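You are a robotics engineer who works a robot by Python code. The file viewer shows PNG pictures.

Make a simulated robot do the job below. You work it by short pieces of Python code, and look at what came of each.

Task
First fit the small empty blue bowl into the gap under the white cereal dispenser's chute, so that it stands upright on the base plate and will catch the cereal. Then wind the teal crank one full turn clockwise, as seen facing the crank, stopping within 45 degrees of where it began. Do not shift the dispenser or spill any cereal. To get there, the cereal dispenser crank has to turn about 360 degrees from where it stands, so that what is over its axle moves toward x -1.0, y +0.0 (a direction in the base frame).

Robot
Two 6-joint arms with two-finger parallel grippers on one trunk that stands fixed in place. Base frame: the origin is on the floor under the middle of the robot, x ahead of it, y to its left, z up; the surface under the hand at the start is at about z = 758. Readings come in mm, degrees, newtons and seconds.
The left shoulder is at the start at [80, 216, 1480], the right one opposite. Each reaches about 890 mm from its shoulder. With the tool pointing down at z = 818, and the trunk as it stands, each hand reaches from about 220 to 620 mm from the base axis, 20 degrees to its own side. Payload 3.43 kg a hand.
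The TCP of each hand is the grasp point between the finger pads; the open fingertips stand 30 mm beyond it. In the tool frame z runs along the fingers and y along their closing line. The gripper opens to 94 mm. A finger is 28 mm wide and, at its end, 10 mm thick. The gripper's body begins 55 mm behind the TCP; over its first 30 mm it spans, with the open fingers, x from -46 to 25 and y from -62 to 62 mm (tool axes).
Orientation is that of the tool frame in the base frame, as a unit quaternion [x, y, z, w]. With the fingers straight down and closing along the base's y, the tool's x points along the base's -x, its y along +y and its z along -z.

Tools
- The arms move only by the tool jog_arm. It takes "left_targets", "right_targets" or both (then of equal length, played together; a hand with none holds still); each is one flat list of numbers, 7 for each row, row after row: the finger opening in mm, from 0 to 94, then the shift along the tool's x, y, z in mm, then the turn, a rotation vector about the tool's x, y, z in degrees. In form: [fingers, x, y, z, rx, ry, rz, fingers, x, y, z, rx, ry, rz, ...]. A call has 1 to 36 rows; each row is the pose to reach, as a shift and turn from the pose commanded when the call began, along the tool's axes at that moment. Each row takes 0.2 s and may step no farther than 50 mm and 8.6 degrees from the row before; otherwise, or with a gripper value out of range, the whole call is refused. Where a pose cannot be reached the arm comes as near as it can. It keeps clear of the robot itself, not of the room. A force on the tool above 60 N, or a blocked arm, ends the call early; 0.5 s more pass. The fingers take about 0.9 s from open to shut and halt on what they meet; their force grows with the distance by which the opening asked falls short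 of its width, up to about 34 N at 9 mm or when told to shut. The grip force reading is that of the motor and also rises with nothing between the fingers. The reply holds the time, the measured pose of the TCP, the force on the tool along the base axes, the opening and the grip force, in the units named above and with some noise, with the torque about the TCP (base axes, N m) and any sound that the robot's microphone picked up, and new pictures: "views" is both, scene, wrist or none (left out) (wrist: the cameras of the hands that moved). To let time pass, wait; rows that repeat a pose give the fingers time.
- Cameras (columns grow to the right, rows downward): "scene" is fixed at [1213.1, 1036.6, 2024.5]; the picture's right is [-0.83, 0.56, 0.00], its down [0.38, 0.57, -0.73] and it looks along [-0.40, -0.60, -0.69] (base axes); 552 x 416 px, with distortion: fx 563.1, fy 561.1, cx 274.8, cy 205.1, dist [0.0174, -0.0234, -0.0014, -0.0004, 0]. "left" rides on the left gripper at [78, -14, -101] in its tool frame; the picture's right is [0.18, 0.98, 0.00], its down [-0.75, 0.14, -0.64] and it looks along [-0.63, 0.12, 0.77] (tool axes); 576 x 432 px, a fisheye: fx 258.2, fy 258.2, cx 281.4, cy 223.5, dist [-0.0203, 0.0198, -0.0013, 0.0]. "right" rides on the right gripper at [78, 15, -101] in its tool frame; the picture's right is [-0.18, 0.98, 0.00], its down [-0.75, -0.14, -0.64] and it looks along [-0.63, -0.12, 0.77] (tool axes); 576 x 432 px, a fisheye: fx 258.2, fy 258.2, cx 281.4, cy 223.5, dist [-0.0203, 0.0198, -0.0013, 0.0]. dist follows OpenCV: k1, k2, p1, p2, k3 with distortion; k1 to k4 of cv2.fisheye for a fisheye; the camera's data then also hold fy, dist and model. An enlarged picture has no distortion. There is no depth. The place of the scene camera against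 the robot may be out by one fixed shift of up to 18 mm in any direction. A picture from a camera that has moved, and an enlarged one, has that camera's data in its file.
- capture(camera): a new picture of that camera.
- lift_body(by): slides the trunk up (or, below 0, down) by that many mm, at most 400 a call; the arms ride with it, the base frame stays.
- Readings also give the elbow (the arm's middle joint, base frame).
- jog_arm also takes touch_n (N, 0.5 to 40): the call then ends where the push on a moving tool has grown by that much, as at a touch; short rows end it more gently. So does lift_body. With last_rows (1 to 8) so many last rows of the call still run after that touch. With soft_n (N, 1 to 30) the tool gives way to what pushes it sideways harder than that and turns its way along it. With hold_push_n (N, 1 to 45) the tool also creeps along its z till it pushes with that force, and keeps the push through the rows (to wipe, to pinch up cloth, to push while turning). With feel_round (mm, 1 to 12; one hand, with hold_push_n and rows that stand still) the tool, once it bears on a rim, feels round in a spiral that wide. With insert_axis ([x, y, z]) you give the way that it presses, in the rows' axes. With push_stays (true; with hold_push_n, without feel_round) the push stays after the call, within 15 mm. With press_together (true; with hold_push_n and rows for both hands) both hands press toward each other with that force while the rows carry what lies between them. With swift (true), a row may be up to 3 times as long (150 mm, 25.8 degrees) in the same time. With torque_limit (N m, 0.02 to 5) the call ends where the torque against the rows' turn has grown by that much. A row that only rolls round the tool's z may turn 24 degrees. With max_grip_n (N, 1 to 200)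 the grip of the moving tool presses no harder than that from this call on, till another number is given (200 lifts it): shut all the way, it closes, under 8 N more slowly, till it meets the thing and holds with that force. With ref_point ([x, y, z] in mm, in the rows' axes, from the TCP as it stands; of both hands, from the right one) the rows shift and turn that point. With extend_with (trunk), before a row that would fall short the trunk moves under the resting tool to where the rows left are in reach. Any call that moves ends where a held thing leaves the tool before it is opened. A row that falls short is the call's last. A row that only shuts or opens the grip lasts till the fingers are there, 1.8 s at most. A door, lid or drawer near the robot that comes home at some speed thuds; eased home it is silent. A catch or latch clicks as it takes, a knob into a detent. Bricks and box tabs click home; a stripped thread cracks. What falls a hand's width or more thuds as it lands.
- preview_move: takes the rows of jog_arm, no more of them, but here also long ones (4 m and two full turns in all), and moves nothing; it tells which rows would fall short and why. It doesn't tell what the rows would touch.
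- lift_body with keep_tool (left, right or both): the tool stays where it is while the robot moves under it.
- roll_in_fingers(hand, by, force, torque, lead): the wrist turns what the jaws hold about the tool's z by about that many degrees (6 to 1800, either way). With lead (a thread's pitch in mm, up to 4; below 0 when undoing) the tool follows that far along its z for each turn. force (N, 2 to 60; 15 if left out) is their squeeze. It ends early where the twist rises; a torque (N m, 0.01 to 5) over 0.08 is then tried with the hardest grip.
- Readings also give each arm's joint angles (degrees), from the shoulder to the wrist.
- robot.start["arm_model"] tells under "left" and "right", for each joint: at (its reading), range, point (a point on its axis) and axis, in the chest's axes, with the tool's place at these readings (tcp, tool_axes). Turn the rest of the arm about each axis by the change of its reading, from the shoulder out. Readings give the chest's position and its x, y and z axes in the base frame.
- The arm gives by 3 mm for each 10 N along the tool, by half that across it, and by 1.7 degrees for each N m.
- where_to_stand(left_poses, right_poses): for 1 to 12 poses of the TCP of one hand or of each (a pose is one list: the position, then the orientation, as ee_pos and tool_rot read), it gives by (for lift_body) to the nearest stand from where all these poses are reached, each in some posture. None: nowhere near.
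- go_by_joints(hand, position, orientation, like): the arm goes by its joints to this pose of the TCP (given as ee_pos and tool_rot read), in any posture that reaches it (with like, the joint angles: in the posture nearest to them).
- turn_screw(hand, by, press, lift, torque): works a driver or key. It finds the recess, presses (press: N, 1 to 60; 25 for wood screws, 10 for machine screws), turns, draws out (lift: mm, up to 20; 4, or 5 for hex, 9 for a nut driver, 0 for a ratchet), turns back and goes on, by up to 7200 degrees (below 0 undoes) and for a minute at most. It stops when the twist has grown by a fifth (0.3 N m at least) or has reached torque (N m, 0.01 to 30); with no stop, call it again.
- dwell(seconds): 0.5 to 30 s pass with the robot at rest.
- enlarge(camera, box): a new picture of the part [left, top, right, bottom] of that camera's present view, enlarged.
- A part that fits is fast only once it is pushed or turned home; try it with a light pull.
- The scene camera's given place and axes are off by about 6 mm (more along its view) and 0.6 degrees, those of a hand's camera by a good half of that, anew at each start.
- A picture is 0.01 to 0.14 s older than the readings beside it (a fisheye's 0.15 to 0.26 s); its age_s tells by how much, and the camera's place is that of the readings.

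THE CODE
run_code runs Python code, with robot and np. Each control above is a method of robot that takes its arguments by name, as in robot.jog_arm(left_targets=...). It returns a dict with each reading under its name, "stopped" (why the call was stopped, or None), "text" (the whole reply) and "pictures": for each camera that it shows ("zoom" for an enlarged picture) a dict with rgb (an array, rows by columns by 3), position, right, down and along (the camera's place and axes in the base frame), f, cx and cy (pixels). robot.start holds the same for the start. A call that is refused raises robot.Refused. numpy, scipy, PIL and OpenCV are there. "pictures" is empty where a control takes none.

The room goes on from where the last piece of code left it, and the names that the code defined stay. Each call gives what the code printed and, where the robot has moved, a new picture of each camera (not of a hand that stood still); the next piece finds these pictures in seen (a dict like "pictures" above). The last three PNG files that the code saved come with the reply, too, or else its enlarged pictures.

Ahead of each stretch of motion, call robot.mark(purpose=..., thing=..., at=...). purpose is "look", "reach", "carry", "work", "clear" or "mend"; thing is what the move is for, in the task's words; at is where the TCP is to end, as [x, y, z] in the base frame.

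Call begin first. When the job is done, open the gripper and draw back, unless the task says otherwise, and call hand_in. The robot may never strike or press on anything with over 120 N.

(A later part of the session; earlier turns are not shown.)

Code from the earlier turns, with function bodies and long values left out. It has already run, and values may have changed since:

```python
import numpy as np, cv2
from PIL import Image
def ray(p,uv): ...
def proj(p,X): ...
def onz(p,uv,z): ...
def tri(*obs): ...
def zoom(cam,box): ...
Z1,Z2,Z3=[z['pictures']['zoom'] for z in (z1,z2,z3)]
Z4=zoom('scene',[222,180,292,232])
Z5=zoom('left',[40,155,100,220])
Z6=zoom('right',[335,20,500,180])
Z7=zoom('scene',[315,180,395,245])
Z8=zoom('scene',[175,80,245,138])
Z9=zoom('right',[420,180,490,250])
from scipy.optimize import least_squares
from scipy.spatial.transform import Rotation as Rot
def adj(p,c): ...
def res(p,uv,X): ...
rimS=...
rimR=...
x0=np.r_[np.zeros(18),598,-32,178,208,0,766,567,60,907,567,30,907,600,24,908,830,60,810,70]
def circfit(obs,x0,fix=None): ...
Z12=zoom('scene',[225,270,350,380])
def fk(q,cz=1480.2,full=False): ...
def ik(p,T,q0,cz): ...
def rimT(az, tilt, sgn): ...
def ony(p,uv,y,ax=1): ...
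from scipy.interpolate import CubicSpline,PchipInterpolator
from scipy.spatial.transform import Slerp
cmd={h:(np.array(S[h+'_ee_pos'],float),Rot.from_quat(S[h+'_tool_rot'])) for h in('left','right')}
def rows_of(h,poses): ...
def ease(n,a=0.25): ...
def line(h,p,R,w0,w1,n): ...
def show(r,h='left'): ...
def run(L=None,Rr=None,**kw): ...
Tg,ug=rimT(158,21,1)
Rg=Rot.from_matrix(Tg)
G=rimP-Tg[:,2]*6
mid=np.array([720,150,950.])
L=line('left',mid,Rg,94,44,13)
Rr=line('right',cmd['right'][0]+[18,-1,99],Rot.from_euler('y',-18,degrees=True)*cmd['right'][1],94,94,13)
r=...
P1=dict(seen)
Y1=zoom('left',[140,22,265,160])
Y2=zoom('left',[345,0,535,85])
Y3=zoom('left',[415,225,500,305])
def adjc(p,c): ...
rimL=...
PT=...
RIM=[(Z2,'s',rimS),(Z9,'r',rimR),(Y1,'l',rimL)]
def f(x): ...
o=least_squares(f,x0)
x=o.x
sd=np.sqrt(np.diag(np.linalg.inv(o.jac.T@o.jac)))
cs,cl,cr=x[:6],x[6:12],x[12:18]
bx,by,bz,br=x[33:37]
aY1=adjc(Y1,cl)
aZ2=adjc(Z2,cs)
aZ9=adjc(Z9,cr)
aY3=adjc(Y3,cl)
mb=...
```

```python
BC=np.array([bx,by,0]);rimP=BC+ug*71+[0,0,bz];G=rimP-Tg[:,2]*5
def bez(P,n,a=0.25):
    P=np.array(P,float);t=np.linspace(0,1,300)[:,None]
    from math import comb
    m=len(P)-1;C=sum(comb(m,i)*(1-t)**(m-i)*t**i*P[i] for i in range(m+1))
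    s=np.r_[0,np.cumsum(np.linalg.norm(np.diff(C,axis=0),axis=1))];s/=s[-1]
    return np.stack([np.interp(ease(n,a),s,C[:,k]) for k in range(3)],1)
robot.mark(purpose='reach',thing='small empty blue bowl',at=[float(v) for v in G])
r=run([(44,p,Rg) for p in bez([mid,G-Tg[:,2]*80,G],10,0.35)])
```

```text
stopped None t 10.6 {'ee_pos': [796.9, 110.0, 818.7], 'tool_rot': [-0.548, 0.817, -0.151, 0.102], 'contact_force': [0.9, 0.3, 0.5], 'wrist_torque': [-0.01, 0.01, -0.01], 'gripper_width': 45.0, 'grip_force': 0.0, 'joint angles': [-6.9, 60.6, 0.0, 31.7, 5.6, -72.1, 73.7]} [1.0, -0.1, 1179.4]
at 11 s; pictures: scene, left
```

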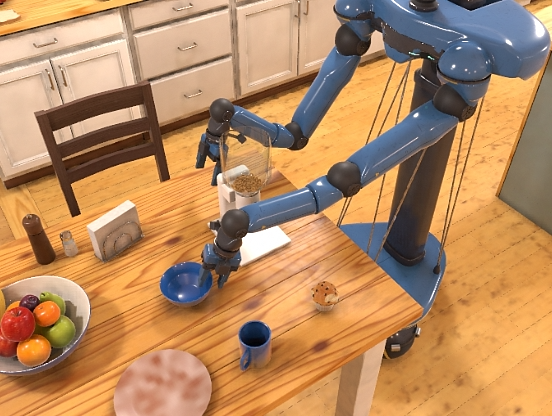

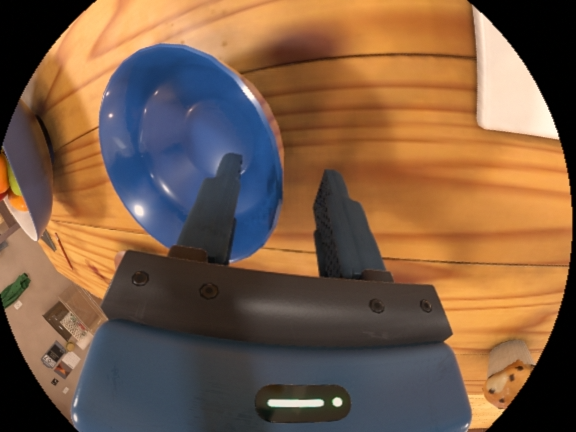

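```python
P2=dict(seen);W1=zoom('left',[90,35,300,270])
def circ(c,r_,n=60,R=None):
    a=np.linspace(0,2*np.pi,n);P=np.stack([r_*np.cos(a),r_*np.sin(a),0*a],1)
    return (P if R is None else R.apply(P))+c
def overlay(p,sets,name,sc=2):
    im=cv2.resize(np.ascontiguousarray(p['rgb']),None,fx=sc,fy=sc,interpolation=cv2.INTER_CUBIC)
    for X in sets:
        for u,v in proj(p,X): cv2.circle(im,(int(round((u+.5)*sc-.5)),int(round((v+.5)*sc-.5))),1,(255,0,0),-1)
    Image.fromarray(im).save(name)
r=run([(0,G,Rg)],views='wrist')
overlay(adjc(P2['left'],cl),[circ([bx,by,bz],br)],'a.png')
P3=robot.capture(camera='left')['pictures']['left']
overlay(adjc(P3,cl),[circ([bx,by,bz],br)],'b.png')
```

```text
404.1 515.5 483.9 (576, 576, 3)
stopped None t 11.7 {'ee_pos': [798.1, 109.6, 821.4], 'tool_rot': [-0.547, 0.817, -0.151, 0.103], 'contact_force': [0.7, -0.3, 2.8], 'wrist_torque': [-0.06, -0.06, 0.04], 'gripper_width': 2.8, 'grip_force': 33.3, 'joint angles': [-6.9, 60.8, 0.0, 31.4, 5.6, -71.9, 73.7]} [0.7, -0.2, 1179.4]
at 12 s; pictures: scene, left, a.png, b.png
```

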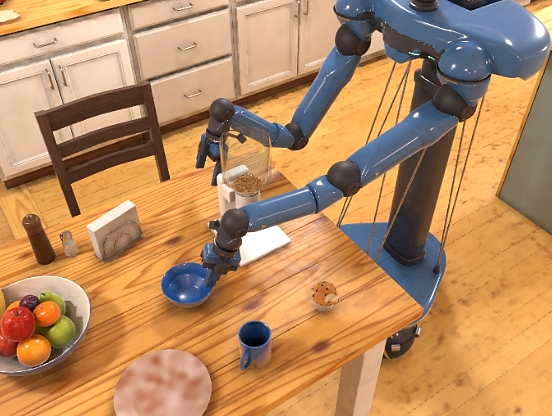

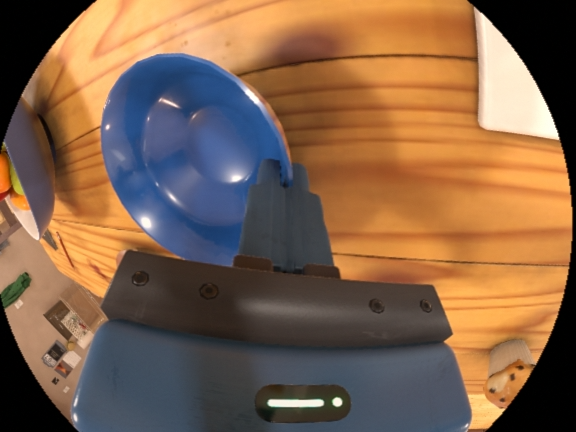

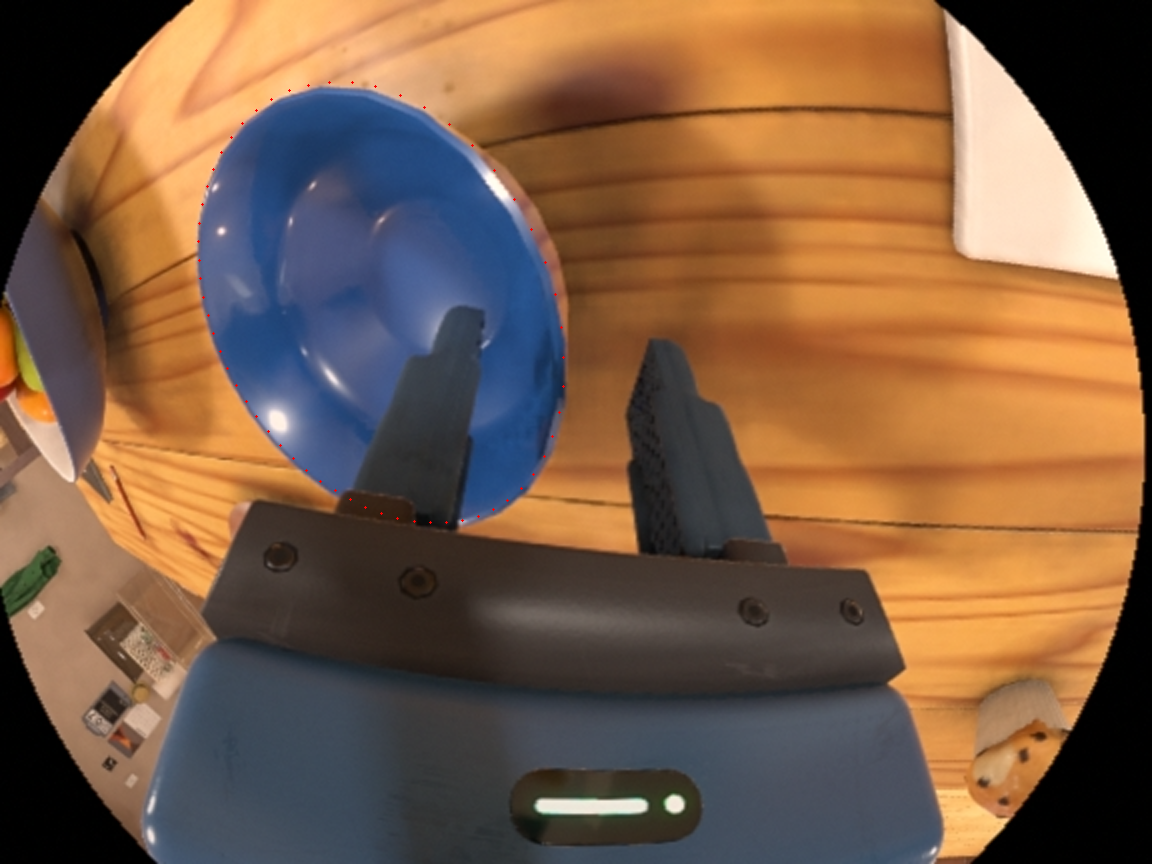

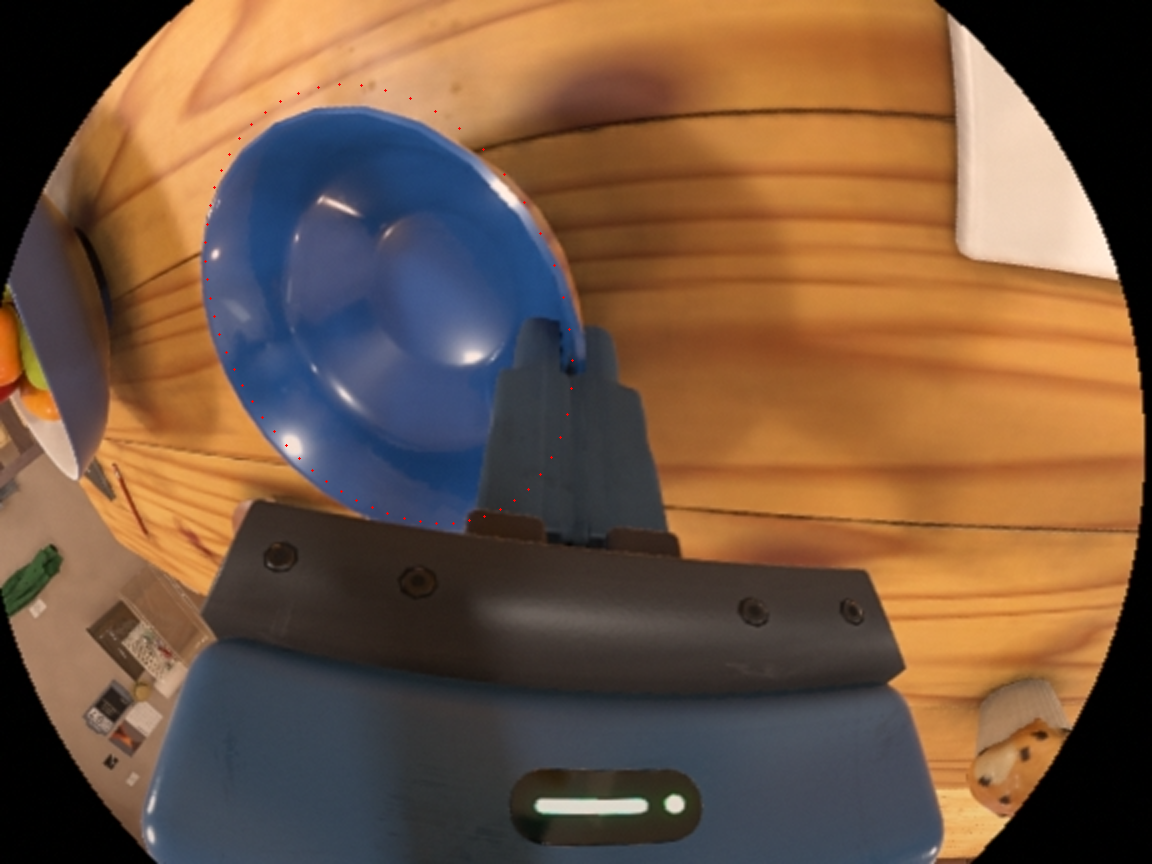

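```python
def boxpts(lo,hi,n=6):
    g=np.meshgrid(*[np.linspace(a,b,n) for a,b in zip(lo,hi)]);return np.c_[np.stack([v.ravel() for v in g],1),np.zeros(n**3)]
def handpts(w):
    return np.vstack([boxpts([-25,-47,-105],[25,47,-55]),boxpts([-46,-16,-105],[-25,16,-62],3),boxpts([-14,w/2,-60],[14,w/2+15,30],4),boxpts([-14,-w/2-15,-60],[14,-w/2,30],4),
      [[85,-15,-110,20],[55,-10,-115,8],[0,0,-118,38],[0,0,-150,38],[0,0,-205,42]]])
def sdbox(P,lo,hi):
    d=np.maximum(np.array(lo)-P,P-np.array(hi));return np.linalg.norm(np.maximum(d,0),axis=1)+np.minimum(d.max(1),0)
def clear(w,p,R,q=None,cz=1179.4):
    H=handpts(w);P=R.apply(H[:,:3])+p;rad=H[:,3]
    if q is not None:
        J=fk(q,cz,True)[2];s=np.linspace(0,1,12)[:,None]
        P=np.vstack([P,J[4]+(J[5]-J[4])*s,J[3]+(J[4]-J[3])*s]);rad=np.r_[rad,[42]*12,[50]*12]
    rr=np.hypot(P[:,0]-600,P[:,1]+19);z=P[:,2]
    zz=np.linspace(884,1120,119);pr=np.interp(zz,[884,951,990,1120],[38,38,70,70])
    body=np.min(np.hypot(np.maximum(rr[:,None]-pr,0),z[:,None]-zz),1)
    D=dict(body=body,crank=np.minimum(sdbox(P,[556,28,908],[575,67,927]),sdbox(P,[556,15,904],[613,38,930])),col=sdbox(P,[552,-124,765],[648,-86,1000]),muf=np.linalg.norm(P-[569.5,322,790],axis=1)-40,mug=sdbox(P,[768,310,758],[870,400,858]))
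    return {k:round(float((v-rad).min())) for k,v in D.items()}
def check(L,q):
    for w,p,R in L:
        q,e=ik(p,R.as_matrix(),q,1179.4);print(p.round(0),q.round(0),round(e,1),clear(w,p,R,q))
    return q
Tp,up_=rimT(180,21,1);Rp=Rot.from_matrix(Tp)
stage=np.array([517,150,850.]);n=16
Pp=bez([G,G+[-10,5,70],[700,215,858],[540,215,855],stage],n)
sl=Slerp([0,1],Rot.concatenate([Rg,Rp]))
L=[(0,p,sl(min(s,1))) for p,s in zip(Pp,ease(n))]
check(L,r['left_joint angles'])
ok=min(min(clear(*l).values()) for l in L)>20
print(ok)
if ok:
    robot.mark(purpose='carry',thing='small empty blue bowl',at=[527,-15,829])
    r=run(L)
```

```text
[795. 111. 826.] [ -7.  60.   0.  34.   5. -74.  75.] 0.0 {'body': 60, 'crank': 77, 'col': 137, 'muf': 180, 'mug': 144}
[791. 114. 837.] [ -7.  58.   0.  40.   5. -78.  76.] 0.0 {'body': 61, 'crank': 79, 'col': 137, 'muf': 176, 'mug': 143}
[781. 123. 849.] [ -6.  55.   0.  49.   5. -83.  77.] 0.0 {'body': 63, 'crank': 81, 'col': 139, 'muf': 169, 'mug': 138}
[763. 136. 857.] [ -5.  51.   0.  58.   5. -89.  78.] 0.0 {'body': 54, 'crank': 85, 'col': 143, 'muf': 159, 'mug': 132}
[741. 151. 862.] [ -4.  46.   0.  68.   4. -94.  79.] 0.0 {'body': 46, 'crank': 77, 'col': 148, 'muf': 150, 'mug': 129}
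[718. 163. 863.] [ -3.  42.   0.  76.   4. -98.  80.] 0.0 {'body': 41, 'crank': 67, 'col': 155, 'muf': 145, 'mug': 130}
[693. 174. 863.] [  -3.   38.    0.   84.    4. -101.   81.] 0.0 {'body': 39, 'crank': 60, 'col': 162, 'muf': 128, 'mug': 134}
[668. 182. 862.] [  -2.   34.    0.   91.    3. -104.   83.] 0.0 {'body': 39, 'crank': 56, 'col': 169, 'muf': 114, 'mug': 140}
[642. 188. 860.] [  -2.   31.    0.   97.    3. -107.   84.] 0.0 {'body': 41, 'crank': 45, 'col': 174, 'muf': 105, 'mug': 150}
[616. 191. 858.] [  -2.   27.    0.  103.    2. -109.   85.] 0.0 {'body': 45, 'crank': 38, 'col': 176, 'muf': 90, 'mug': 166}
[589. 191. 856.] [  -2.   23.    0.  109.    1. -111.   87.] 0.0 {'body': 50, 'crank': 36, 'col': 174, 'muf': 83, 'mug': 187}
[563. 186. 854.] [  -3.   20.    0.  114.    0. -113.   90.] 0.0 {'body': 55, 'crank': 36, 'col': 170, 'muf': 86, 'mug': 211}
[541. 177. 853.] [  -5.   17.    0.  119.   -1. -114.   92.] 0.0 {'body': 58, 'crank': 41, 'col': 164, 'muf': 97, 'mug': 234}
[527. 166. 851.] [  -7.   15.    0.  121.   -2. -115.   95.] 0.0 {'body': 58, 'crank': 47, 'col': 156, 'muf': 109, 'mug': 252}
[520. 156. 850.] [  -9.   14.    0.  122.   -3. -116.   97.] 0.0 {'body': 56, 'crank': 50, 'col': 148, 'muf': 119, 'mug': 264}
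[517. 150. 850.] [ -10.   14.    0.  122.   -4. -116.   98.] 0.0 {'body': 54, 'crank': 52, 'col': 143, 'muf': 125, 'mug': 269}
True
stopped None t 16.0 {'ee_pos': [518.4, 150.7, 848.5], 'tool_rot': [-0.695, 0.696, -0.13, 0.128], 'contact_force': [0.0, -0.2, -2.5], 'wrist_torque': [0.0, 0.17, 0.01], 'gripper_width': 2.9, 'grip_force': 34.3, 'joint angles': [-10.1, 13.9, 0.0, 122.2, -3.8, -115.3, 97.8]} [1.2, 0.1, 1179.4]
at 16 s; pictures: scene, left
```

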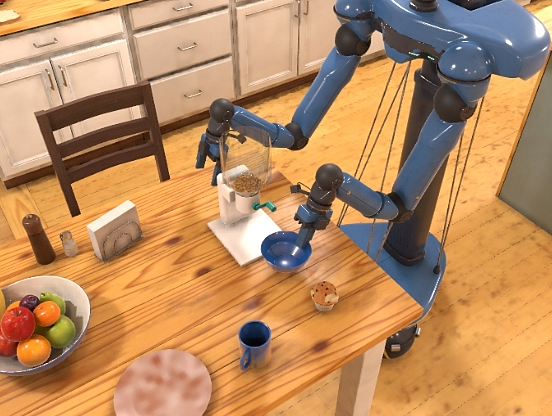

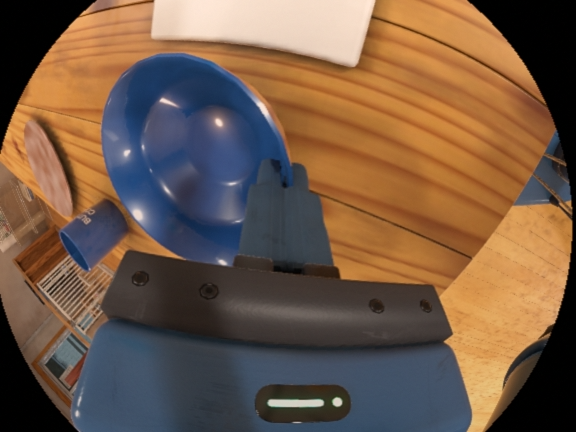

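```python
P4=dict(seen);r4=r
W2=zoom('left',[90,35,300,270]);W3=zoom('scene',[250,222,322,278]);W4=zoom('scene',[203,190,273,243])
```

```text
404.1 515.5 483.9 (576, 576, 3)
4177.4 192.9 -126.0 (417, 552, 3)
4415.5 564.6 118.8 (417, 552, 3)
at 16 s; pictures: 045_zoom.png, 046_zoom.png, 047_zoom.png
```

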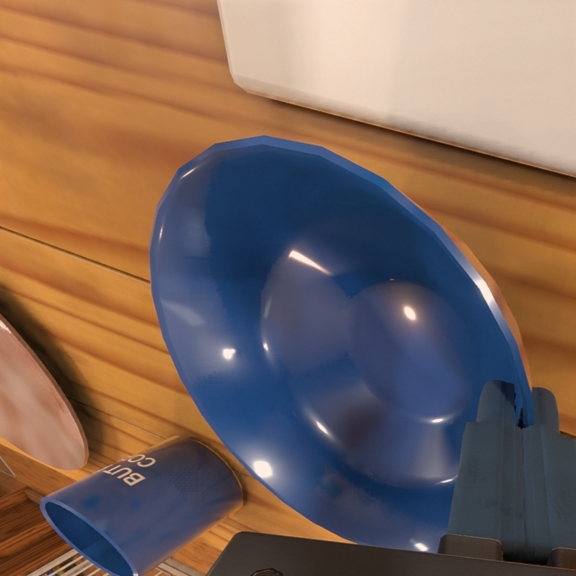

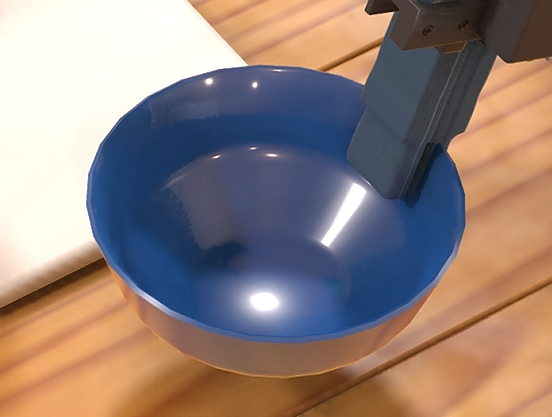

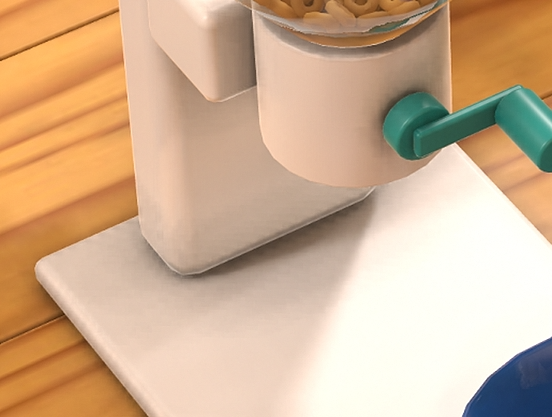

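```python
W5=zoom('left',[140,0,385,80])
Image.fromarray(W1['rgb']).save('w1.png');Image.fromarray(W5['rgb']).save('w5.png')
```

```text
389.8 343.2 681.2 (576, 576, 3)
at 16 s; pictures: w1.png, w5.png
```

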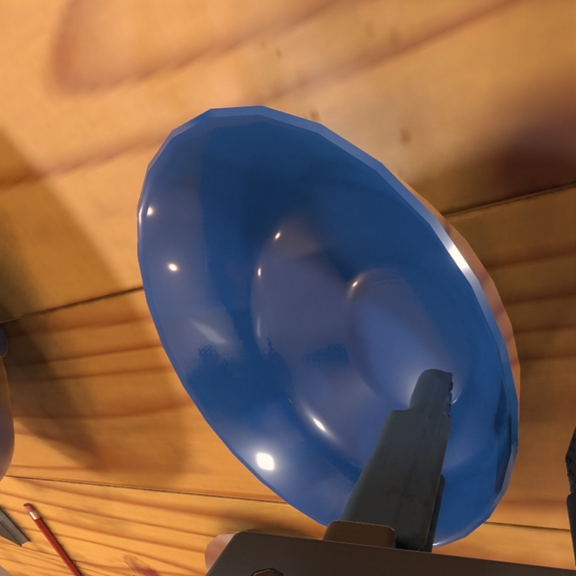

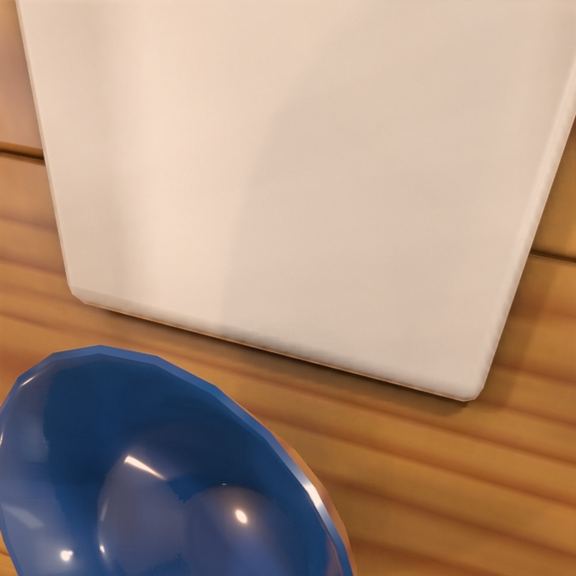

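```python
RIM.append((W1,'l',[(138,215),(148,167),(172,131),(210,110),(262,106),(320,124),(380,162),(436,210),(479,280),(505,345),(518,405),(517,452),(506,492),(486,522),(462,539),(300,511),(250,471),(208,424),(175,371),(151,317),(140,265)]))
PT+=[(W5,'l',(70,290),'B'),(W5,'l',(478,392),'C')]
o=least_squares(f,x0);x=o.x;sd=np.sqrt(np.diag(np.linalg.inv(o.jac.T@o.jac)))
for n,s in(('cs',slice(0,6)),('cl',slice(6,12)),('cr',slice(12,18)),('plate',slice(18,24)),('K',slice(24,27)),('Kb',slice(27,30)),('H',slice(30,33)),('bowl',slice(33,37))): print(n,x[s],sd[s])
print(o.cost);cs,cl,cr=x[:6],x[6:12],x[12:18];bx,by,bz,br=x[33:37]
h2=[(150,255),(158,205),(180,168),(215,144),(265,136),(322,147),(386,181),(441,228),(487,281),(515,335),(529,385),(152,300),(165,347),(187,393),(220,440),(260,484),(305,518),(350,541)]
h3=[(87,205),(89,172),(101,143),(122,117),(149,96),(183,79),(221,69),(262,66),(303,68),(343,77),(460,175),(466,210),(460,245),(444,276),(414,303),(378,325),(332,338),(282,342),(232,337),(184,322),(142,298),(111,268),(93,238)]
def fit3(obs,c0,rad):
    def g(v):
        n=np.array([v[3],v[4],1]);n/=np.linalg.norm(n);r=[]
        for p,pts in obs:
            d=ray(p,pts);o=p['position'];Q=o+d*(((v[:3]-o)@n)/(d@n))[:,None];r+=list(np.linalg.norm(Q-v[:3],axis=1)-rad)
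        return r
    o=least_squares(g,np.r_[c0,0,0]);return o.x[:3],np.degrees(np.arctan(o.x[3:])),np.abs(o.fun).max()
print(fit3([(adjc(W2,cl),h2)],[588,155,845],br));print(fit3([(adjc(W3,cs),h3)],[588,155,845],br))
hb=fit3([(adjc(W2,cl),h2),(adjc(W3,cs),h3)],[588,155,845],br);print(hb)
aW4=adjc(W4,cs);aZ4=adjc(Z4,cs);aZ5=adjc(Z5,cl);aZ3=adjc(Z3,cl);aZ6=adjc(Z6,cr)
print('col foot',onz(aW4,[(197,273),(280,235),(360,199),(143,236),(172,270),(36,264)],766))
print('chute',circfit([(aZ4,[(110,215),(120,238),(146,258),(180,268),(215,269),(250,261),(278,247)]),(aZ5,[(349,315),(351,345),(344,368)])],[599,-18,890,33]))
print('col foot L',onz(aZ5,[(338,190),(290,95),(245,5)],766))
```

```text
cs [ 4.64 -4.47 14.    0.24 -0.09 -0.03] [5.66 4.71 3.49 0.17 0.2  0.1 ]
cl [-0.12  0.18  4.19 -0.51  0.45 -0.1 ] [0.94 1.09 0.89 0.14 0.12 0.13]
cr [ 3.07  1.82 -2.31  0.06  0.45  0.11] [1.6  1.59 1.51 0.16 0.16 0.17]
plate [600.65 -24.18 176.78 206.6    0.04 767.08] [0.78 0.87 0.82 0.96 0.2  1.1 ]
K [565.92  66.36 917.7 ] [1.08 1.75 1.88]
Kb [565.64  37.95 918.8 ] [1.09 1.85 1.88]
H [601.25  30.58 918.07] [1.1  1.76 1.79]
bowl [863.74  84.17 816.55  71.92] [0.78 0.77 1.01 0.22]
31.967913692540225
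(array([586.31, 157.26, 844.21]), array([-2.92,  0.23]), np.float64(0.5318744785688807))
(array([586.36, 158.21, 848.06]), array([-2.47,  0.11]), np.float64(0.4793107024294443))
(array([585.1 , 156.6 , 845.57]), array([-2.35,  0.48]), np.float64(1.036748483385054))
col foot [[ 636.69  -87.71  766.  ]
 [ 598.03  -87.84  766.  ]
 [ 560.29  -87.65  766.  ]
 [ 644.23 -117.94  766.  ]
 [ 644.16  -94.71  766.  ]
 [ 687.74 -127.82  766.  ]]
chute (array([600.48, -18.52, 885.43,  36.3 ]), np.float64(0.37))
col foot L [[645.51 -90.33 766.  ]
 [610.9  -89.49 766.  ]
 [581.66 -88.64 766.  ]]
at 16 s; pictures: none, as the robot has not moved
```

```python
over=np.array([526.5,-14.5,837.5])
L=[(0,p,Rp) for p in bez([stage,[515,60,843],[514,-5,843],over],12,0.35)]
check(L,r4['left_joint angles'])
robot.mark(purpose='carry',thing='small empty blue bowl',at=[527,-15,829])
r=run(L)
if not r['stopped'] and np.linalg.norm(np.array(r['left_contact_force'])-[0,0,-2.5])<2:
    r=run([(0,over+[0.1*k,-0.1*k,-2.0*k],Rp) for k in range(1,7)],touch_n=2.5)
```

```text
[517. 145. 850.] [ -11.   14.    0.  122.   -4. -116.   98.] 0.0 {'body': 52, 'crank': 51, 'col': 138, 'muf': 129, 'mug': 272}
[517. 136. 849.] [ -12.   14.    0.  122.   -5. -115.   99.] 0.0 {'body': 48, 'crank': 47, 'col': 130, 'muf': 138, 'mug': 277}
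[516. 123. 848.] [ -14.   14.    0.  121.   -6. -115.  101.] 0.0 {'body': 43, 'crank': 35, 'col': 118, 'muf': 150, 'mug': 285}
[516. 106. 847.] [ -17.   15.    0.  120.   -7. -115.  103.] 0.0 {'body': 38, 'crank': 21, 'col': 103, 'muf': 167, 'mug': 295}
[516.  86. 846.] [ -20.   16.    0.  119.   -8. -115.  105.] 0.0 {'body': 35, 'crank': 16, 'col': 87, 'muf': 186, 'mug': 307}
[516.  67. 845.] [ -22.   16.    0.  118.   -9. -114.  107.] 0.0 {'body': 34, 'crank': 16, 'col': 72, 'muf': 205, 'mug': 320}
[516.  47. 844.] [ -25.   17.    0.  116.   -9. -114.  110.] 0.0 {'body': 34, 'crank': 16, 'col': 58, 'muf': 224, 'mug': 334}
[517.  27. 843.] [ -27.   18.    0.  114.  -10. -113.  112.] 0.0 {'body': 25, 'crank': 15, 'col': 47, 'muf': 241, 'mug': 348}
[518.  10. 841.] [ -29.   20.    0.  112.  -11. -113.  113.] 0.0 {'body': 20, 'crank': 14, 'col': 40, 'muf': 255, 'mug': 359}
[521.  -2. 840.] [ -31.   21.    0.  110.  -11. -112.  115.] 0.0 {'body': 17, 'crank': 11, 'col': 37, 'muf': 266, 'mug': 367}
[524. -11. 839.] [ -31.   21.    0.  108.  -12. -111.  115.] 0.0 {'body': 14, 'crank': 8, 'col': 34, 'muf': 273, 'mug': 372}
[526. -14. 838.] [ -32.   22.    0.  107.  -12. -111.  116.] 0.0 {'body': 11, 'crank': 7, 'col': 31, 'muf': 275, 'mug': 373}
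stopped None t 19.5 {'ee_pos': [526.2, -14.2, 835.5], 'tool_rot': [-0.695, 0.696, -0.13, 0.128], 'contact_force': [0.2, 0.2, -2.8], 'wrist_torque': [0.0, 0.19, 0.01], 'gripper_width': 2.9, 'grip_force': 34.1, 'joint angles': [-31.7, 21.6, 0.0, 107.3, -11.5, -110.4, 115.8]} [1.2, -0.1, 1179.4]
stopped stopped in row 4 (left hand): the force on the tool changed by as much as was asked; the commanded pose now lies on the row's line, as far along as the tool got t 20.8 {'ee_pos': [527.8, -14.6, 831.4], 'tool_rot': [0.695, -0.695, 0.13, -0.128], 'contact_force': [-0.3, -0.5, -2.6], 'wrist_torque': [-0.01, 0.17, -0.02], 'gripper_width': 2.9, 'grip_force': 33.9, 'joint angles': [-31.6, 21.3, 0.0, 107.1, -11.5, -109.8, 115.9]} [1.0, -0.1, 1179.4]
at 21 s; pictures: scene, left
```

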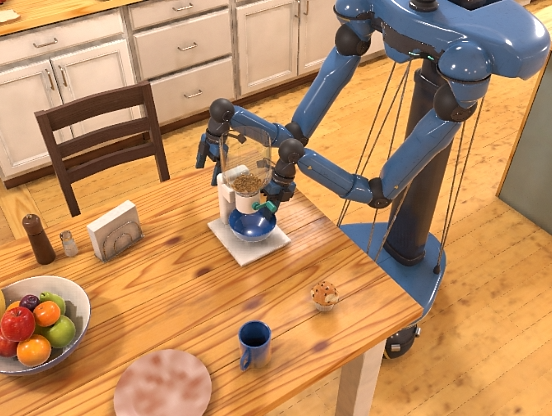

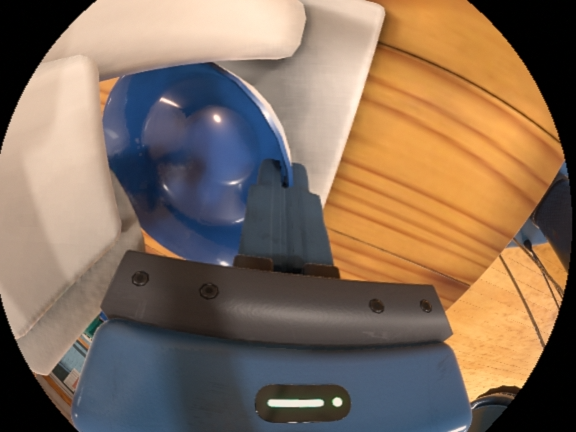

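```python
P5=dict(seen);r5=r
V1=zoom('scene',[200,175,310,270]);V2=zoom('left',[90,0,395,200])
```

```text
2464.0 362.6 131.9 (417, 552, 3)
204.9 439.3 439.3 (576, 576, 3)
at 21 s; pictures: 052_zoom.png, 053_zoom.png
```

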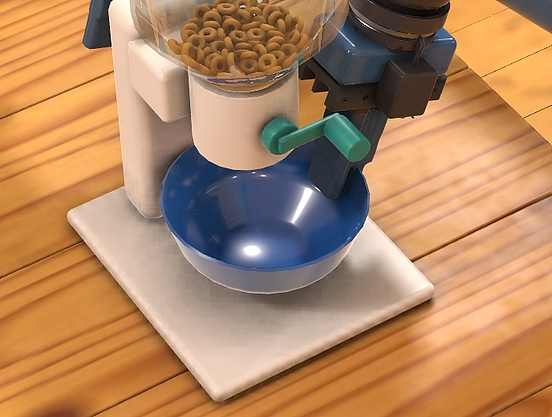

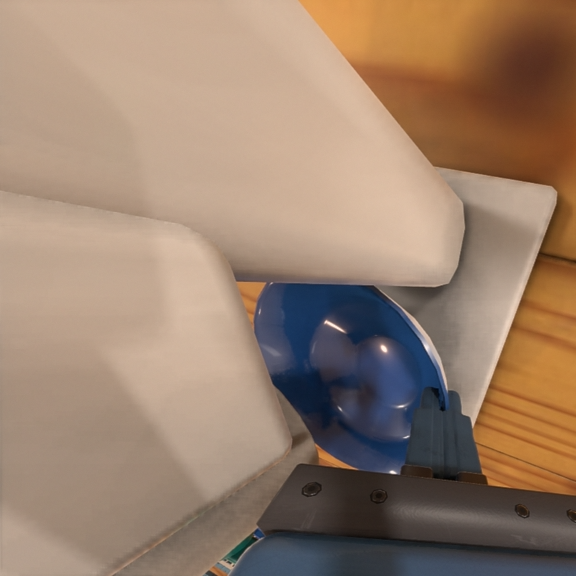

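```python
print(fit3([(adjc(V1,cs),[(160,200),(166,174),(184,150),(165,224),(183,247),(212,263),(255,271),(297,267),(333,252),(359,228),(369,200),(364,172)])],[598,-9,825],br))
from scipy.spatial.transform import RotationSpline
AX=np.array([600.8,73,918.]);RAD=35
def crankR(phi): return Rot.from_rotvec([0,-np.radians(phi),0])*Rot.from_matrix(np.array([[1,0,0],[0,0,1],[0,-1,0.]]).T)
def crankP(th): return AX+RAD*np.array([-np.cos(np.radians(th)),0,-np.sin(np.radians(th))])
q=np.array([7,30,0,80,90,-95,165.])
check([(17,crankP(t),crankR(12+t*336/360)) for t in range(0,361,45)],q)
p0=cmd['left'][0]
keys=[(0,p0,Rp),(2.5,p0+[-15,2,34],Rot.from_matrix(rimT(180,25,1)[0])),(6,[503,50,893],Rot.from_euler('x',-18,degrees=True)*Rot.from_matrix(rimT(190,36,1)[0])),(11,[525,118,912],None),(17,[565.8,122,918],crankR(15))]
keys[3]=(11,keys[3][1],Slerp([0,1],Rot.concatenate([keys[2][2],keys[4][2]]))(0.5))
ts=[k[0] for k in keys];ps=PchipInterpolator(ts,np.array([k[1] for k in keys],float));rs=RotationSpline(ts,Rot.concatenate([k[2] for k in keys]))
tt=ease(26,0.12)*17
L=[(float(np.interp(t,[0,6,14],[24,24,44])),ps(t),rs(t)) for t in tt]
print([round(np.degrees((a[2].inv()*b[2]).magnitude()),1) for a,b in zip(L,L[1:])])
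check(L,r5['left_joint angles'])
```

```text
(array([593.36,  -9.36, 830.13]), array([0.43, 0.42]), np.float64(0.5605901963087518))
[566.  73. 918.] [  7.  23.   0.  84.  92. -97. 185.] 0.0 {'body': 26, 'crank': -3, 'col': 129, 'muf': 50, 'mug': 163}
[576.  73. 893.] [  7.  24.   0.  78.  91. -97. 138.] 0.0 {'body': 24, 'crank': -9, 'col': 129, 'muf': 28, 'mug': 155}
[601.  73. 883.] [  7.  28.   0.  69.  91. -97.  91.] 0.0 {'body': 24, 'crank': 8, 'col': 129, 'muf': 19, 'mug': 129}
[626.  73. 893.] [  7.  33.   0.  63.  91. -96.  48.] 0.0 {'body': 24, 'crank': 9, 'col': 129, 'muf': 27, 'mug': 107}
[636.  73. 918.] [  6.  35.   0.  63.  91. -96.   9.] 0.0 {'body': 27, 'crank': 10, 'col': 129, 'muf': 46, 'mug': 106}
[626.  73. 943.] [  7.  34.   0.  71.  92. -96. -27.] 0.0 {'body': 9, 'crank': 9, 'col': 129, 'muf': 62, 'mug': 126}
[601.  73. 953.] [  7.  30.   0.  79.  92. -96. -65.] 0.0 {'body': 8, 'crank': 9, 'col': 129, 'muf': 71, 'mug': 152}
[576.  73. 943.] [   7.   25.    0.   85.   92.  -97. -106.] 0.0 {'body': 9, 'crank': -9, 'col': 129, 'muf': 68, 'mug': 170}
[566.  73. 918.] [   7.   23.    0.   84.   92.  -97. -151.] 0.0 {'body': 26, 'crank': -3, 'col': 129, 'muf': 50, 'mug': 158}
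[np.float64(0.6), np.float64(0.8), np.float64(1.1), np.float64(2.2), np.float64(3.8), np.float64(4.8), np.float64(5.4), np.float64(5.6), np.float64(6.0), np.float64(6.9), np.float64(8.0), np.float64(8.9), np.float64(9.5), np.float64(9.7), np.float64(9.4), np.float64(8.7), np.float64(8.0), np.float64(7.4), np.float64(7.0), np.float64(6.7), np.float64(6.5), np.float64(6.5), np.float64(5.5), np.float64(3.8), np.float64(2.0)]
[526. -15. 835.] [ -32.   21.    0.  107.  -12. -110.  116.] 0.0 {'body': 12, 'crank': 8, 'col': 32, 'muf': 274, 'mug': 373}
[523. -14. 841.] [ -32.   21.    0.  109.  -12. -111.  116.] 0.0 {'body': 15, 'crank': 10, 'col': 36, 'muf': 277, 'mug': 374}
[519. -14. 850.] [ -33.   21.    0.  110.  -13. -112.  115.] 0.0 {'body': 20, 'crank': 15, 'col': 41, 'muf': 281, 'mug': 376}
[515. -13. 859.] [ -33.   21.    0.  112.  -14. -113.  115.] 0.0 {'body': 21, 'crank': 20, 'col': 48, 'muf': 285, 'mug': 377}
[512. -12. 867.] [ -33.   21.    0.  115.  -15. -113.  115.] 0.0 {'body': 22, 'crank': 26, 'col': 53, 'muf': 286, 'mug': 378}
[509.  -4. 874.] [ -33.   19.    0.  118.  -15. -111.  117.] 0.0 {'body': 26, 'crank': 30, 'col': 59, 'muf': 280, 'mug': 372}
[507.  10. 880.] [ -31.   16.    0.  122.  -14. -109.  119.] 0.0 {'body': 23, 'crank': 29, 'col': 66, 'muf': 268, 'mug': 362}
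[504.  27. 886.] [ -29.   14.    0.  126.  -12. -107.  121.] 0.0 {'body': 28, 'crank': 28, 'col': 77, 'muf': 253, 'mug': 350}
[503.  43. 891.] [ -26.   12.    0.  129.   -8. -105.  124.] 0.0 {'body': 38, 'crank': 23, 'col': 90, 'muf': 238, 'mug': 339}
[503.  55. 895.] [ -22.   11.    0.  131.   -3. -105.  128.] 0.0 {'body': 43, 'crank': 21, 'col': 103, 'muf': 227, 'mug': 330}
[505.  68. 898.] [ -17.   12.    0.  131.    4. -107.  132.] 0.0 {'body': 40, 'crank': 19, 'col': 118, 'muf': 216, 'mug': 321}
[507.  81. 902.] [ -12.   13.    0.  131.   13. -110.  136.] 0.0 {'body': 40, 'crank': 18, 'col': 137, 'muf': 204, 'mug': 312}
[511.  93. 905.] [  -6.   15.    0.  128.   24. -113.  140.] 0.0 {'body': 46, 'crank': 24, 'col': 149, 'muf': 189, 'mug': 303}
[515. 104. 907.] [  -1.   18.    0.  124.   34. -115.  146.] 0.0 {'body': 57, 'crank': 29, 'col': 156, 'muf': 173, 'mug': 288}
[519. 112. 910.] [   3.   20.    0.  119.   43. -117.  151.] 0.0 {'body': 72, 'crank': 33, 'col': 161, 'muf': 158, 'mug': 275}
[523. 117. 911.] [   6.   22.    0.  114.   52. -117.  156.] 0.0 {'body': 88, 'crank': 35, 'col': 164, 'muf': 146, 'mug': 263}
[527. 119. 913.] [   8.   23.    0.  109.   59. -117.  161.] 0.0 {'body': 87, 'crank': 34, 'col': 164, 'muf': 138, 'mug': 250}
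[531. 119. 914.] [   9.   24.    0.  105.   65. -115.  165.] 0.0 {'body': 83, 'crank': 31, 'col': 164, 'muf': 128, 'mug': 235}
[536. 120. 915.] [  10.   24.    0.  101.   70. -114.  168.] 0.0 {'body': 77, 'crank': 27, 'col': 165, 'muf': 117, 'mug': 222}
[541. 121. 916.] [  11.   24.    0.   97.   75. -112.  171.] 0.0 {'body': 71, 'crank': 23, 'col': 166, 'muf': 108, 'mug': 206}
[546. 121. 917.] [  12.   25.    0.   94.   79. -110.  173.] 0.0 {'body': 66, 'crank': 21, 'col': 167, 'muf': 96, 'mug': 189}
[551. 122. 917.] [  12.   25.    0.   90.   83. -108.  176.] 0.0 {'body': 62, 'crank': 21, 'col': 169, 'muf': 83, 'mug': 173}
[556. 122. 918.] [  13.   25.    0.   87.   87. -106.  178.] 0.0 {'body': 59, 'crank': 24, 'col': 172, 'muf': 68, 'mug': 158}
[561. 122. 918.] [  13.   24.    0.   85.   90. -104.  180.] 0.0 {'body': 57, 'crank': 26, 'col': 175, 'muf': 55, 'mug': 146}
[564. 122. 918.] [  13.   24.    0.   83.   92. -103.  181.] 0.0 {'body': 56, 'crank': 27, 'col': 177, 'muf': 46, 'mug': 139}
[566. 122. 918.] [  13.   24.    0.   82.   94. -102.  182.] 0.0 {'body': 56, 'crank': 27, 'col': 178, 'muf': 42, 'mug': 135}
at 21 s; pictures: none, as the robot has not moved
```

```python
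PH0=33
keys=[(0,p0,Rp),(2.5,p0+[-15,2,34],Rot.from_matrix(rimT(180,26,1)[0])),(6,[500,55,891],Rot.from_euler('x',-16,degrees=True)*Rot.from_matrix(rimT(186,40,1)[0])),(11,[520,122,908],None),(17,[565.8,125,918],crankR(PH0))]
keys[3]=(11,keys[3][1],Rot.from_euler('y',-6,degrees=True)*Slerp([0,1],Rot.concatenate([keys[2][2],keys[4][2]]))(0.46))
ts=[k[0] for k in keys];ps=PchipInterpolator(ts,np.array([k[1] for k in keys],float));rs=RotationSpline(ts,Rot.concatenate([k[2] for k in keys]))
tt=ease(27,0.12)*17
L=[(float(np.interp(t,[0,6,14],[24,24,44])),ps(t),rs(t)) for t in tt]
steps=[round(float(np.degrees((a[2].inv()*b[2]).magnitude())),1) for a,b in zip(L,L[1:])];print(steps)
check(L[::2],r5['left_joint angles'])
pv=robot.preview_move(left_targets=rows_of('left',L))['text'];print(pv)
if max(steps)<8.6 and 'every row is in reach' in pv and min(min(clear(*l).values()) for l in L[4:])>=18:
    robot.mark(purpose='clear',thing='small empty blue bowl',at=[float(v) for v in p0])
    r=run([(24,p0,Rp)])
    robot.mark(purpose='reach',thing='teal crank',at=[566,75,918])
    r=run(L)
```

```text
[0.7, 0.9, 1.3, 2.1, 3.4, 4.4, 4.9, 4.9, 4.8, 5.0, 5.7, 6.4, 7.1, 7.6, 7.9, 7.9, 7.8, 7.6, 7.5, 7.4, 7.3, 7.3, 7.2, 5.9, 4.0, 2.1]
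[526. -15. 835.] [ -32.   21.    0.  107.  -12. -110.  116.] 0.0 {'body': 12, 'crank': 8, 'col': 32, 'muf': 274, 'mug': 372}
[520. -14. 849.] [ -33.   21.    0.  110.  -13. -111.  115.] 0.0 {'body': 20, 'crank': 15, 'col': 41, 'muf': 281, 'mug': 375}
[513. -13. 866.] [ -34.   20.    0.  115.  -15. -112.  115.] 0.0 {'body': 23, 'crank': 26, 'col': 53, 'muf': 287, 'mug': 378}
[506.   8. 878.] [ -32.   16.    0.  122.  -15. -108.  117.] 0.0 {'body': 24, 'crank': 30, 'col': 70, 'muf': 270, 'mug': 365}
[501.  42. 888.] [ -27.   10.    0.  130.  -11. -102.  120.] 0.0 {'body': 39, 'crank': 25, 'col': 97, 'muf': 240, 'mug': 341}
[501.  68. 894.] [-20.   7.   0. 134.  -1. -99. 124.] 0.0 {'body': 57, 'crank': 20, 'col': 124, 'muf': 218, 'mug': 323}
[505.  92. 900.] [  -9.    8.    0.  134.   15. -101.  127.] 0.0 {'body': 67, 'crank': 20, 'col': 153, 'muf': 194, 'mug': 304}
[512. 112. 904.] [   1.   12.    0.  129.   33. -106.  132.] 0.0 {'body': 80, 'crank': 33, 'col': 166, 'muf': 167, 'mug': 289}
[520. 122. 908.] [   7.   16.    0.  120.   49. -109.  138.] 0.0 {'body': 92, 'crank': 36, 'col': 172, 'muf': 148, 'mug': 266}
[528. 123. 911.] [  10.   19.    0.  111.   62. -109.  146.] 0.0 {'body': 89, 'crank': 34, 'col': 171, 'muf': 131, 'mug': 251}
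[538. 124. 914.] [  12.   21.    0.  102.   72. -108.  152.] 0.0 {'body': 84, 'crank': 32, 'col': 171, 'muf': 110, 'mug': 226}
[549. 125. 916.] [  13.   23.    0.   93.   82. -106.  157.] 0.0 {'body': 72, 'crank': 26, 'col': 173, 'muf': 87, 'mug': 201}
[560. 125. 918.] [  13.   24.    0.   85.   90. -104.  162.] 0.0 {'body': 64, 'crank': 28, 'col': 178, 'muf': 56, 'mug': 167}
[566. 125. 918.] [  13.   25.    0.   82.   94. -103.  164.] 0.0 {'body': 62, 'crank': 29, 'col': 181, 'muf': 42, 'mug': 152}
every row is in reach
at 21 s; pictures: scene
```

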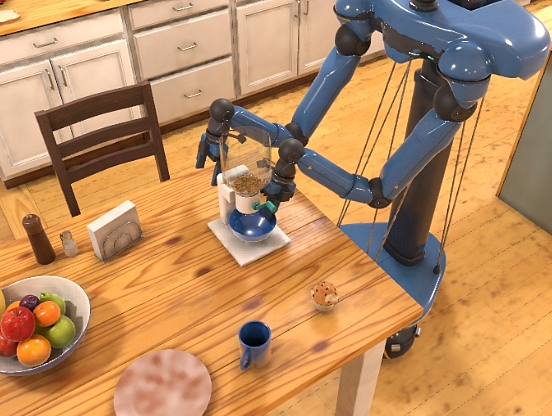

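```python
print([min(clear(*l).values()) for l in L])
keys[2]=(6,[492,55,890],keys[2][2]);keys[3]=(11,[516,123,908],keys[3][2])
ps=PchipInterpolator(ts,np.array([k[1] for k in keys],float))
L=[(float(np.interp(t,[0,6,14],[24,24,44])),ps(t),rs(t)) for t in tt]
cc=[min(clear(*l).values()) for l in L];print(cc)
pv=robot.preview_move(left_targets=rows_of('left',L))['text'];print(pv)
if 'every row is in reach' in pv and min(cc[4:])>=18:
    robot.mark(purpose='clear',thing='small empty blue bowl',at=[float(v) for v in p0])
    r=run([(24,p0,Rp)])
    robot.mark(purpose='reach',thing='teal crank',at=[566,75,918])
    r=run(L)
```

```text
[8, 10, 15, 20, 23, 28, 24, 28, 25, 22, 20, 17, 20, 27, 33, 36, 36, 35, 34, 34, 32, 28, 26, 27, 28, 29, 29]
[7, 10, 14, 19, 23, 29, 27, 33, 31, 29, 26, 23, 24, 30, 36, 38, 38, 36, 35, 34, 33, 29, 27, 27, 28, 29, 29]
every row is in reach
stopped None t 21.5 {'ee_pos': [527.4, -14.7, 833.5], 'tool_rot': [0.695, -0.695, 0.128, -0.13], 'contact_force': [-0.6, -0.9, 0.1], 'wrist_torque': [0.01, -0.01, 0.02], 'gripper_width': 24.1, 'grip_force': 0.1, 'joint angles': [-31.7, 21.5, 0.0, 106.9, -11.7, -110.0, 115.8]} [0.9, -0.1, 1179.4]
stopped None t 27.2 {'ee_pos': [565.6, 124.7, 919.9], 'tool_rot': [0.678, -0.203, 0.2, 0.678], 'contact_force': [0.6, -0.9, 0.1], 'wrist_torque': [0.02, 0.0, 0.03], 'gripper_width': 44.7, 'grip_force': 0.1, 'joint angles': [13.3, 24.4, 0.0, 82.2, 93.8, -102.8, 163.9]} [1.0, -0.0, 1179.4]
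at 27 s; pictures: scene, left
```

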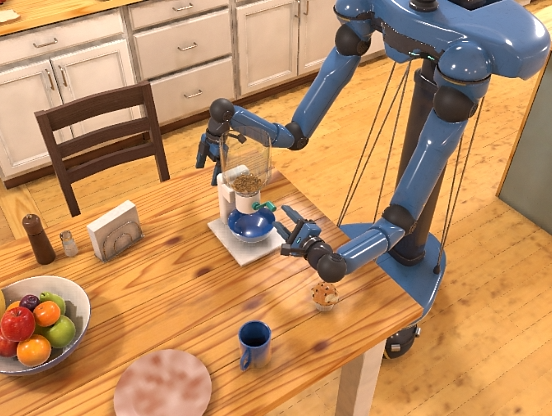

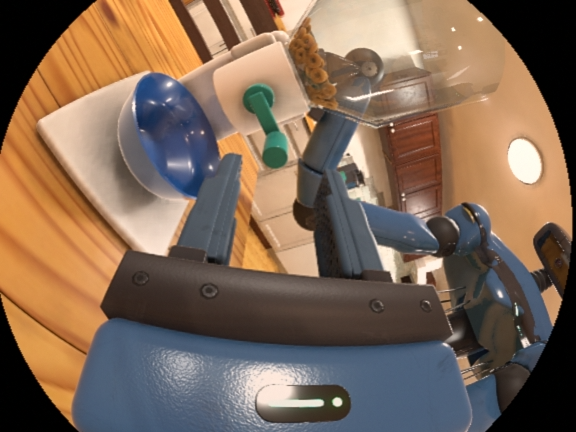

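```python
P6=dict(seen);r6=r
U1=zoom('left',[215,72,315,177]);U2=zoom('left',[100,10,400,230]);U3=zoom('scene',[200,175,330,273])
```

```text
1140.4 374.4 783.8 (576, 576, 3)
303.2 370.4 501.3 (576, 576, 3)
2390.0 317.5 128.0 (417, 552, 3)
at 27 s; pictures: 060_zoom.png, 061_zoom.png, 062_zoom.png
```

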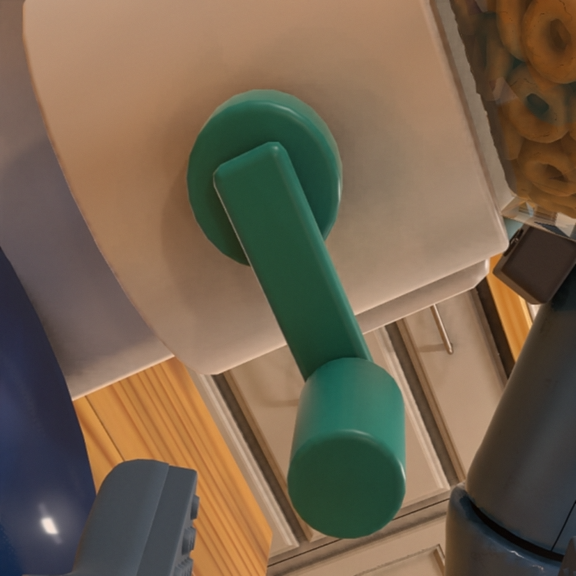

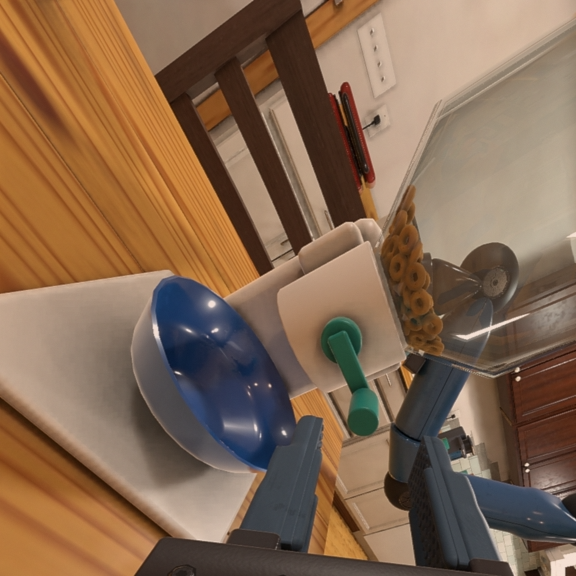

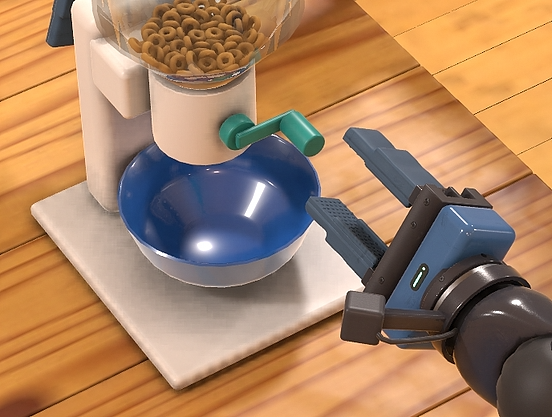

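```python
PT+=[(U1,'l',(346,486),'K'),(U1,'l',(263,184),'H'),(U1,'l',(346,486),'K'),(U1,'l',(263,184),'H'),(P6['left'],'l',(39,122),'B'),(V2,'l',(556,188),'D')]
o=least_squares(f,x0);x=o.x;sd=np.sqrt(np.diag(np.linalg.inv(o.jac.T@o.jac)))
for n,s in(('cs',slice(0,6)),('cl',slice(6,12)),('cr',slice(12,18)),('plate',slice(18,24)),('K',slice(24,27)),('Kb',slice(27,30)),('H',slice(30,33)),('bowl',slice(33,37))): print(n,x[s],sd[s])
print(o.cost);cs,cl,cr=x[:6],x[6:12],x[12:18];br=x[36];K=x[24:27];H=x[30:33]
aU1,aU2,aU3=adjc(U1,cl),adjc(U2,cl),adjc(U3,cs)
print('K,H from hand',ony(aU1,[(346,486),(289,482),(405,488),(346,434),(347,537)],K[1]),ony(aU1,[(263,184)],H[1]))
print('K,H scene',ony(adjc(Z4,cs),[(409,235)],K[1]),ony(adjc(Z4,cs),[(273,213.5)],H[1]),'now',ony(aU3,[(313.5,146)],K[1]))
print('bowl',fit3([(aU3,[(119,198),(124,171),(142,149),(125,222),(145,245),(175,259),(215,265),(255,260),(290,243),(320,190),(310,163),(290,143)]),(aU2,[(176,276),(157,288),(152,315),(160,352),(177,392),(203,430),(235,459),(262,471),(205,286),(240,316),(270,358),(290,398)])],[598,-9,825],br))
def cone(p,uv,rad):
    d=ray(p,uv)[0];o_=p['position'];t=((np.array([600.5,-18.5])-o_[:2])@d[:2])/(d[:2]@d[:2]);Q=o_+t*d;return round(np.hypot(Q[0]-600.5,Q[1]+18.5),1),round(Q[2],1)
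for uv in[(495,377),(441,100),(410,350),(383,228),(452,365)]: print(cone(aU2,uv,0))
```

```text
cs [ 5.09 -2.67 16.35  0.32 -0.11  0.  ] [5.56 4.6  3.29 0.17 0.2  0.1 ]
cl [ 0.35  0.11  3.26 -0.5   0.38 -0.09] [0.77 0.76 0.67 0.14 0.11 0.12]
cr [ 2.08  1.75 -3.03  0.05  0.47  0.12] [1.45 1.48 1.45 0.16 0.15 0.16]
plate [599.89 -25.03 176.61 206.78  -0.   767.52] [0.63 0.68 0.75 0.81 0.17 0.76]
K [566.01  64.76 916.68] [0.77 1.42 0.98]
Kb [565.28  37.08 918.72] [1.01 1.76 1.69]
H [601.36  29.15 917.25] [0.73 1.52 0.96]
bowl [863.24  83.57 817.04  71.96] [0.71 0.53 0.66 0.21]
36.03489792694638
K,H from hand [[566.36  64.76 916.5 ]
 [570.17  64.76 908.88]
 [562.73  64.76 924.55]
 [573.82  64.76 919.68]
 [558.51  64.76 913.32]] [[601.68  29.15 916.99]]
K,H scene [[565.04  64.76 916.5 ]] [[600.24  29.15 917.62]] now [[565.18  64.76 916.66]]
bowl (array([595.66, -10.38, 829.77]), array([0.42, 0.97]), np.float64(2.79047380727107))
(np.float64(68.2), np.float64(1002.2))
(np.float64(70.8), np.float64(999.6))
(np.float64(30.3), np.float64(953.7))
(np.float64(38.5), np.float64(958.9))
(np.float64(50.2), np.float64(978.0))
at 27 s; pictures: none, as the robot has not moved
```

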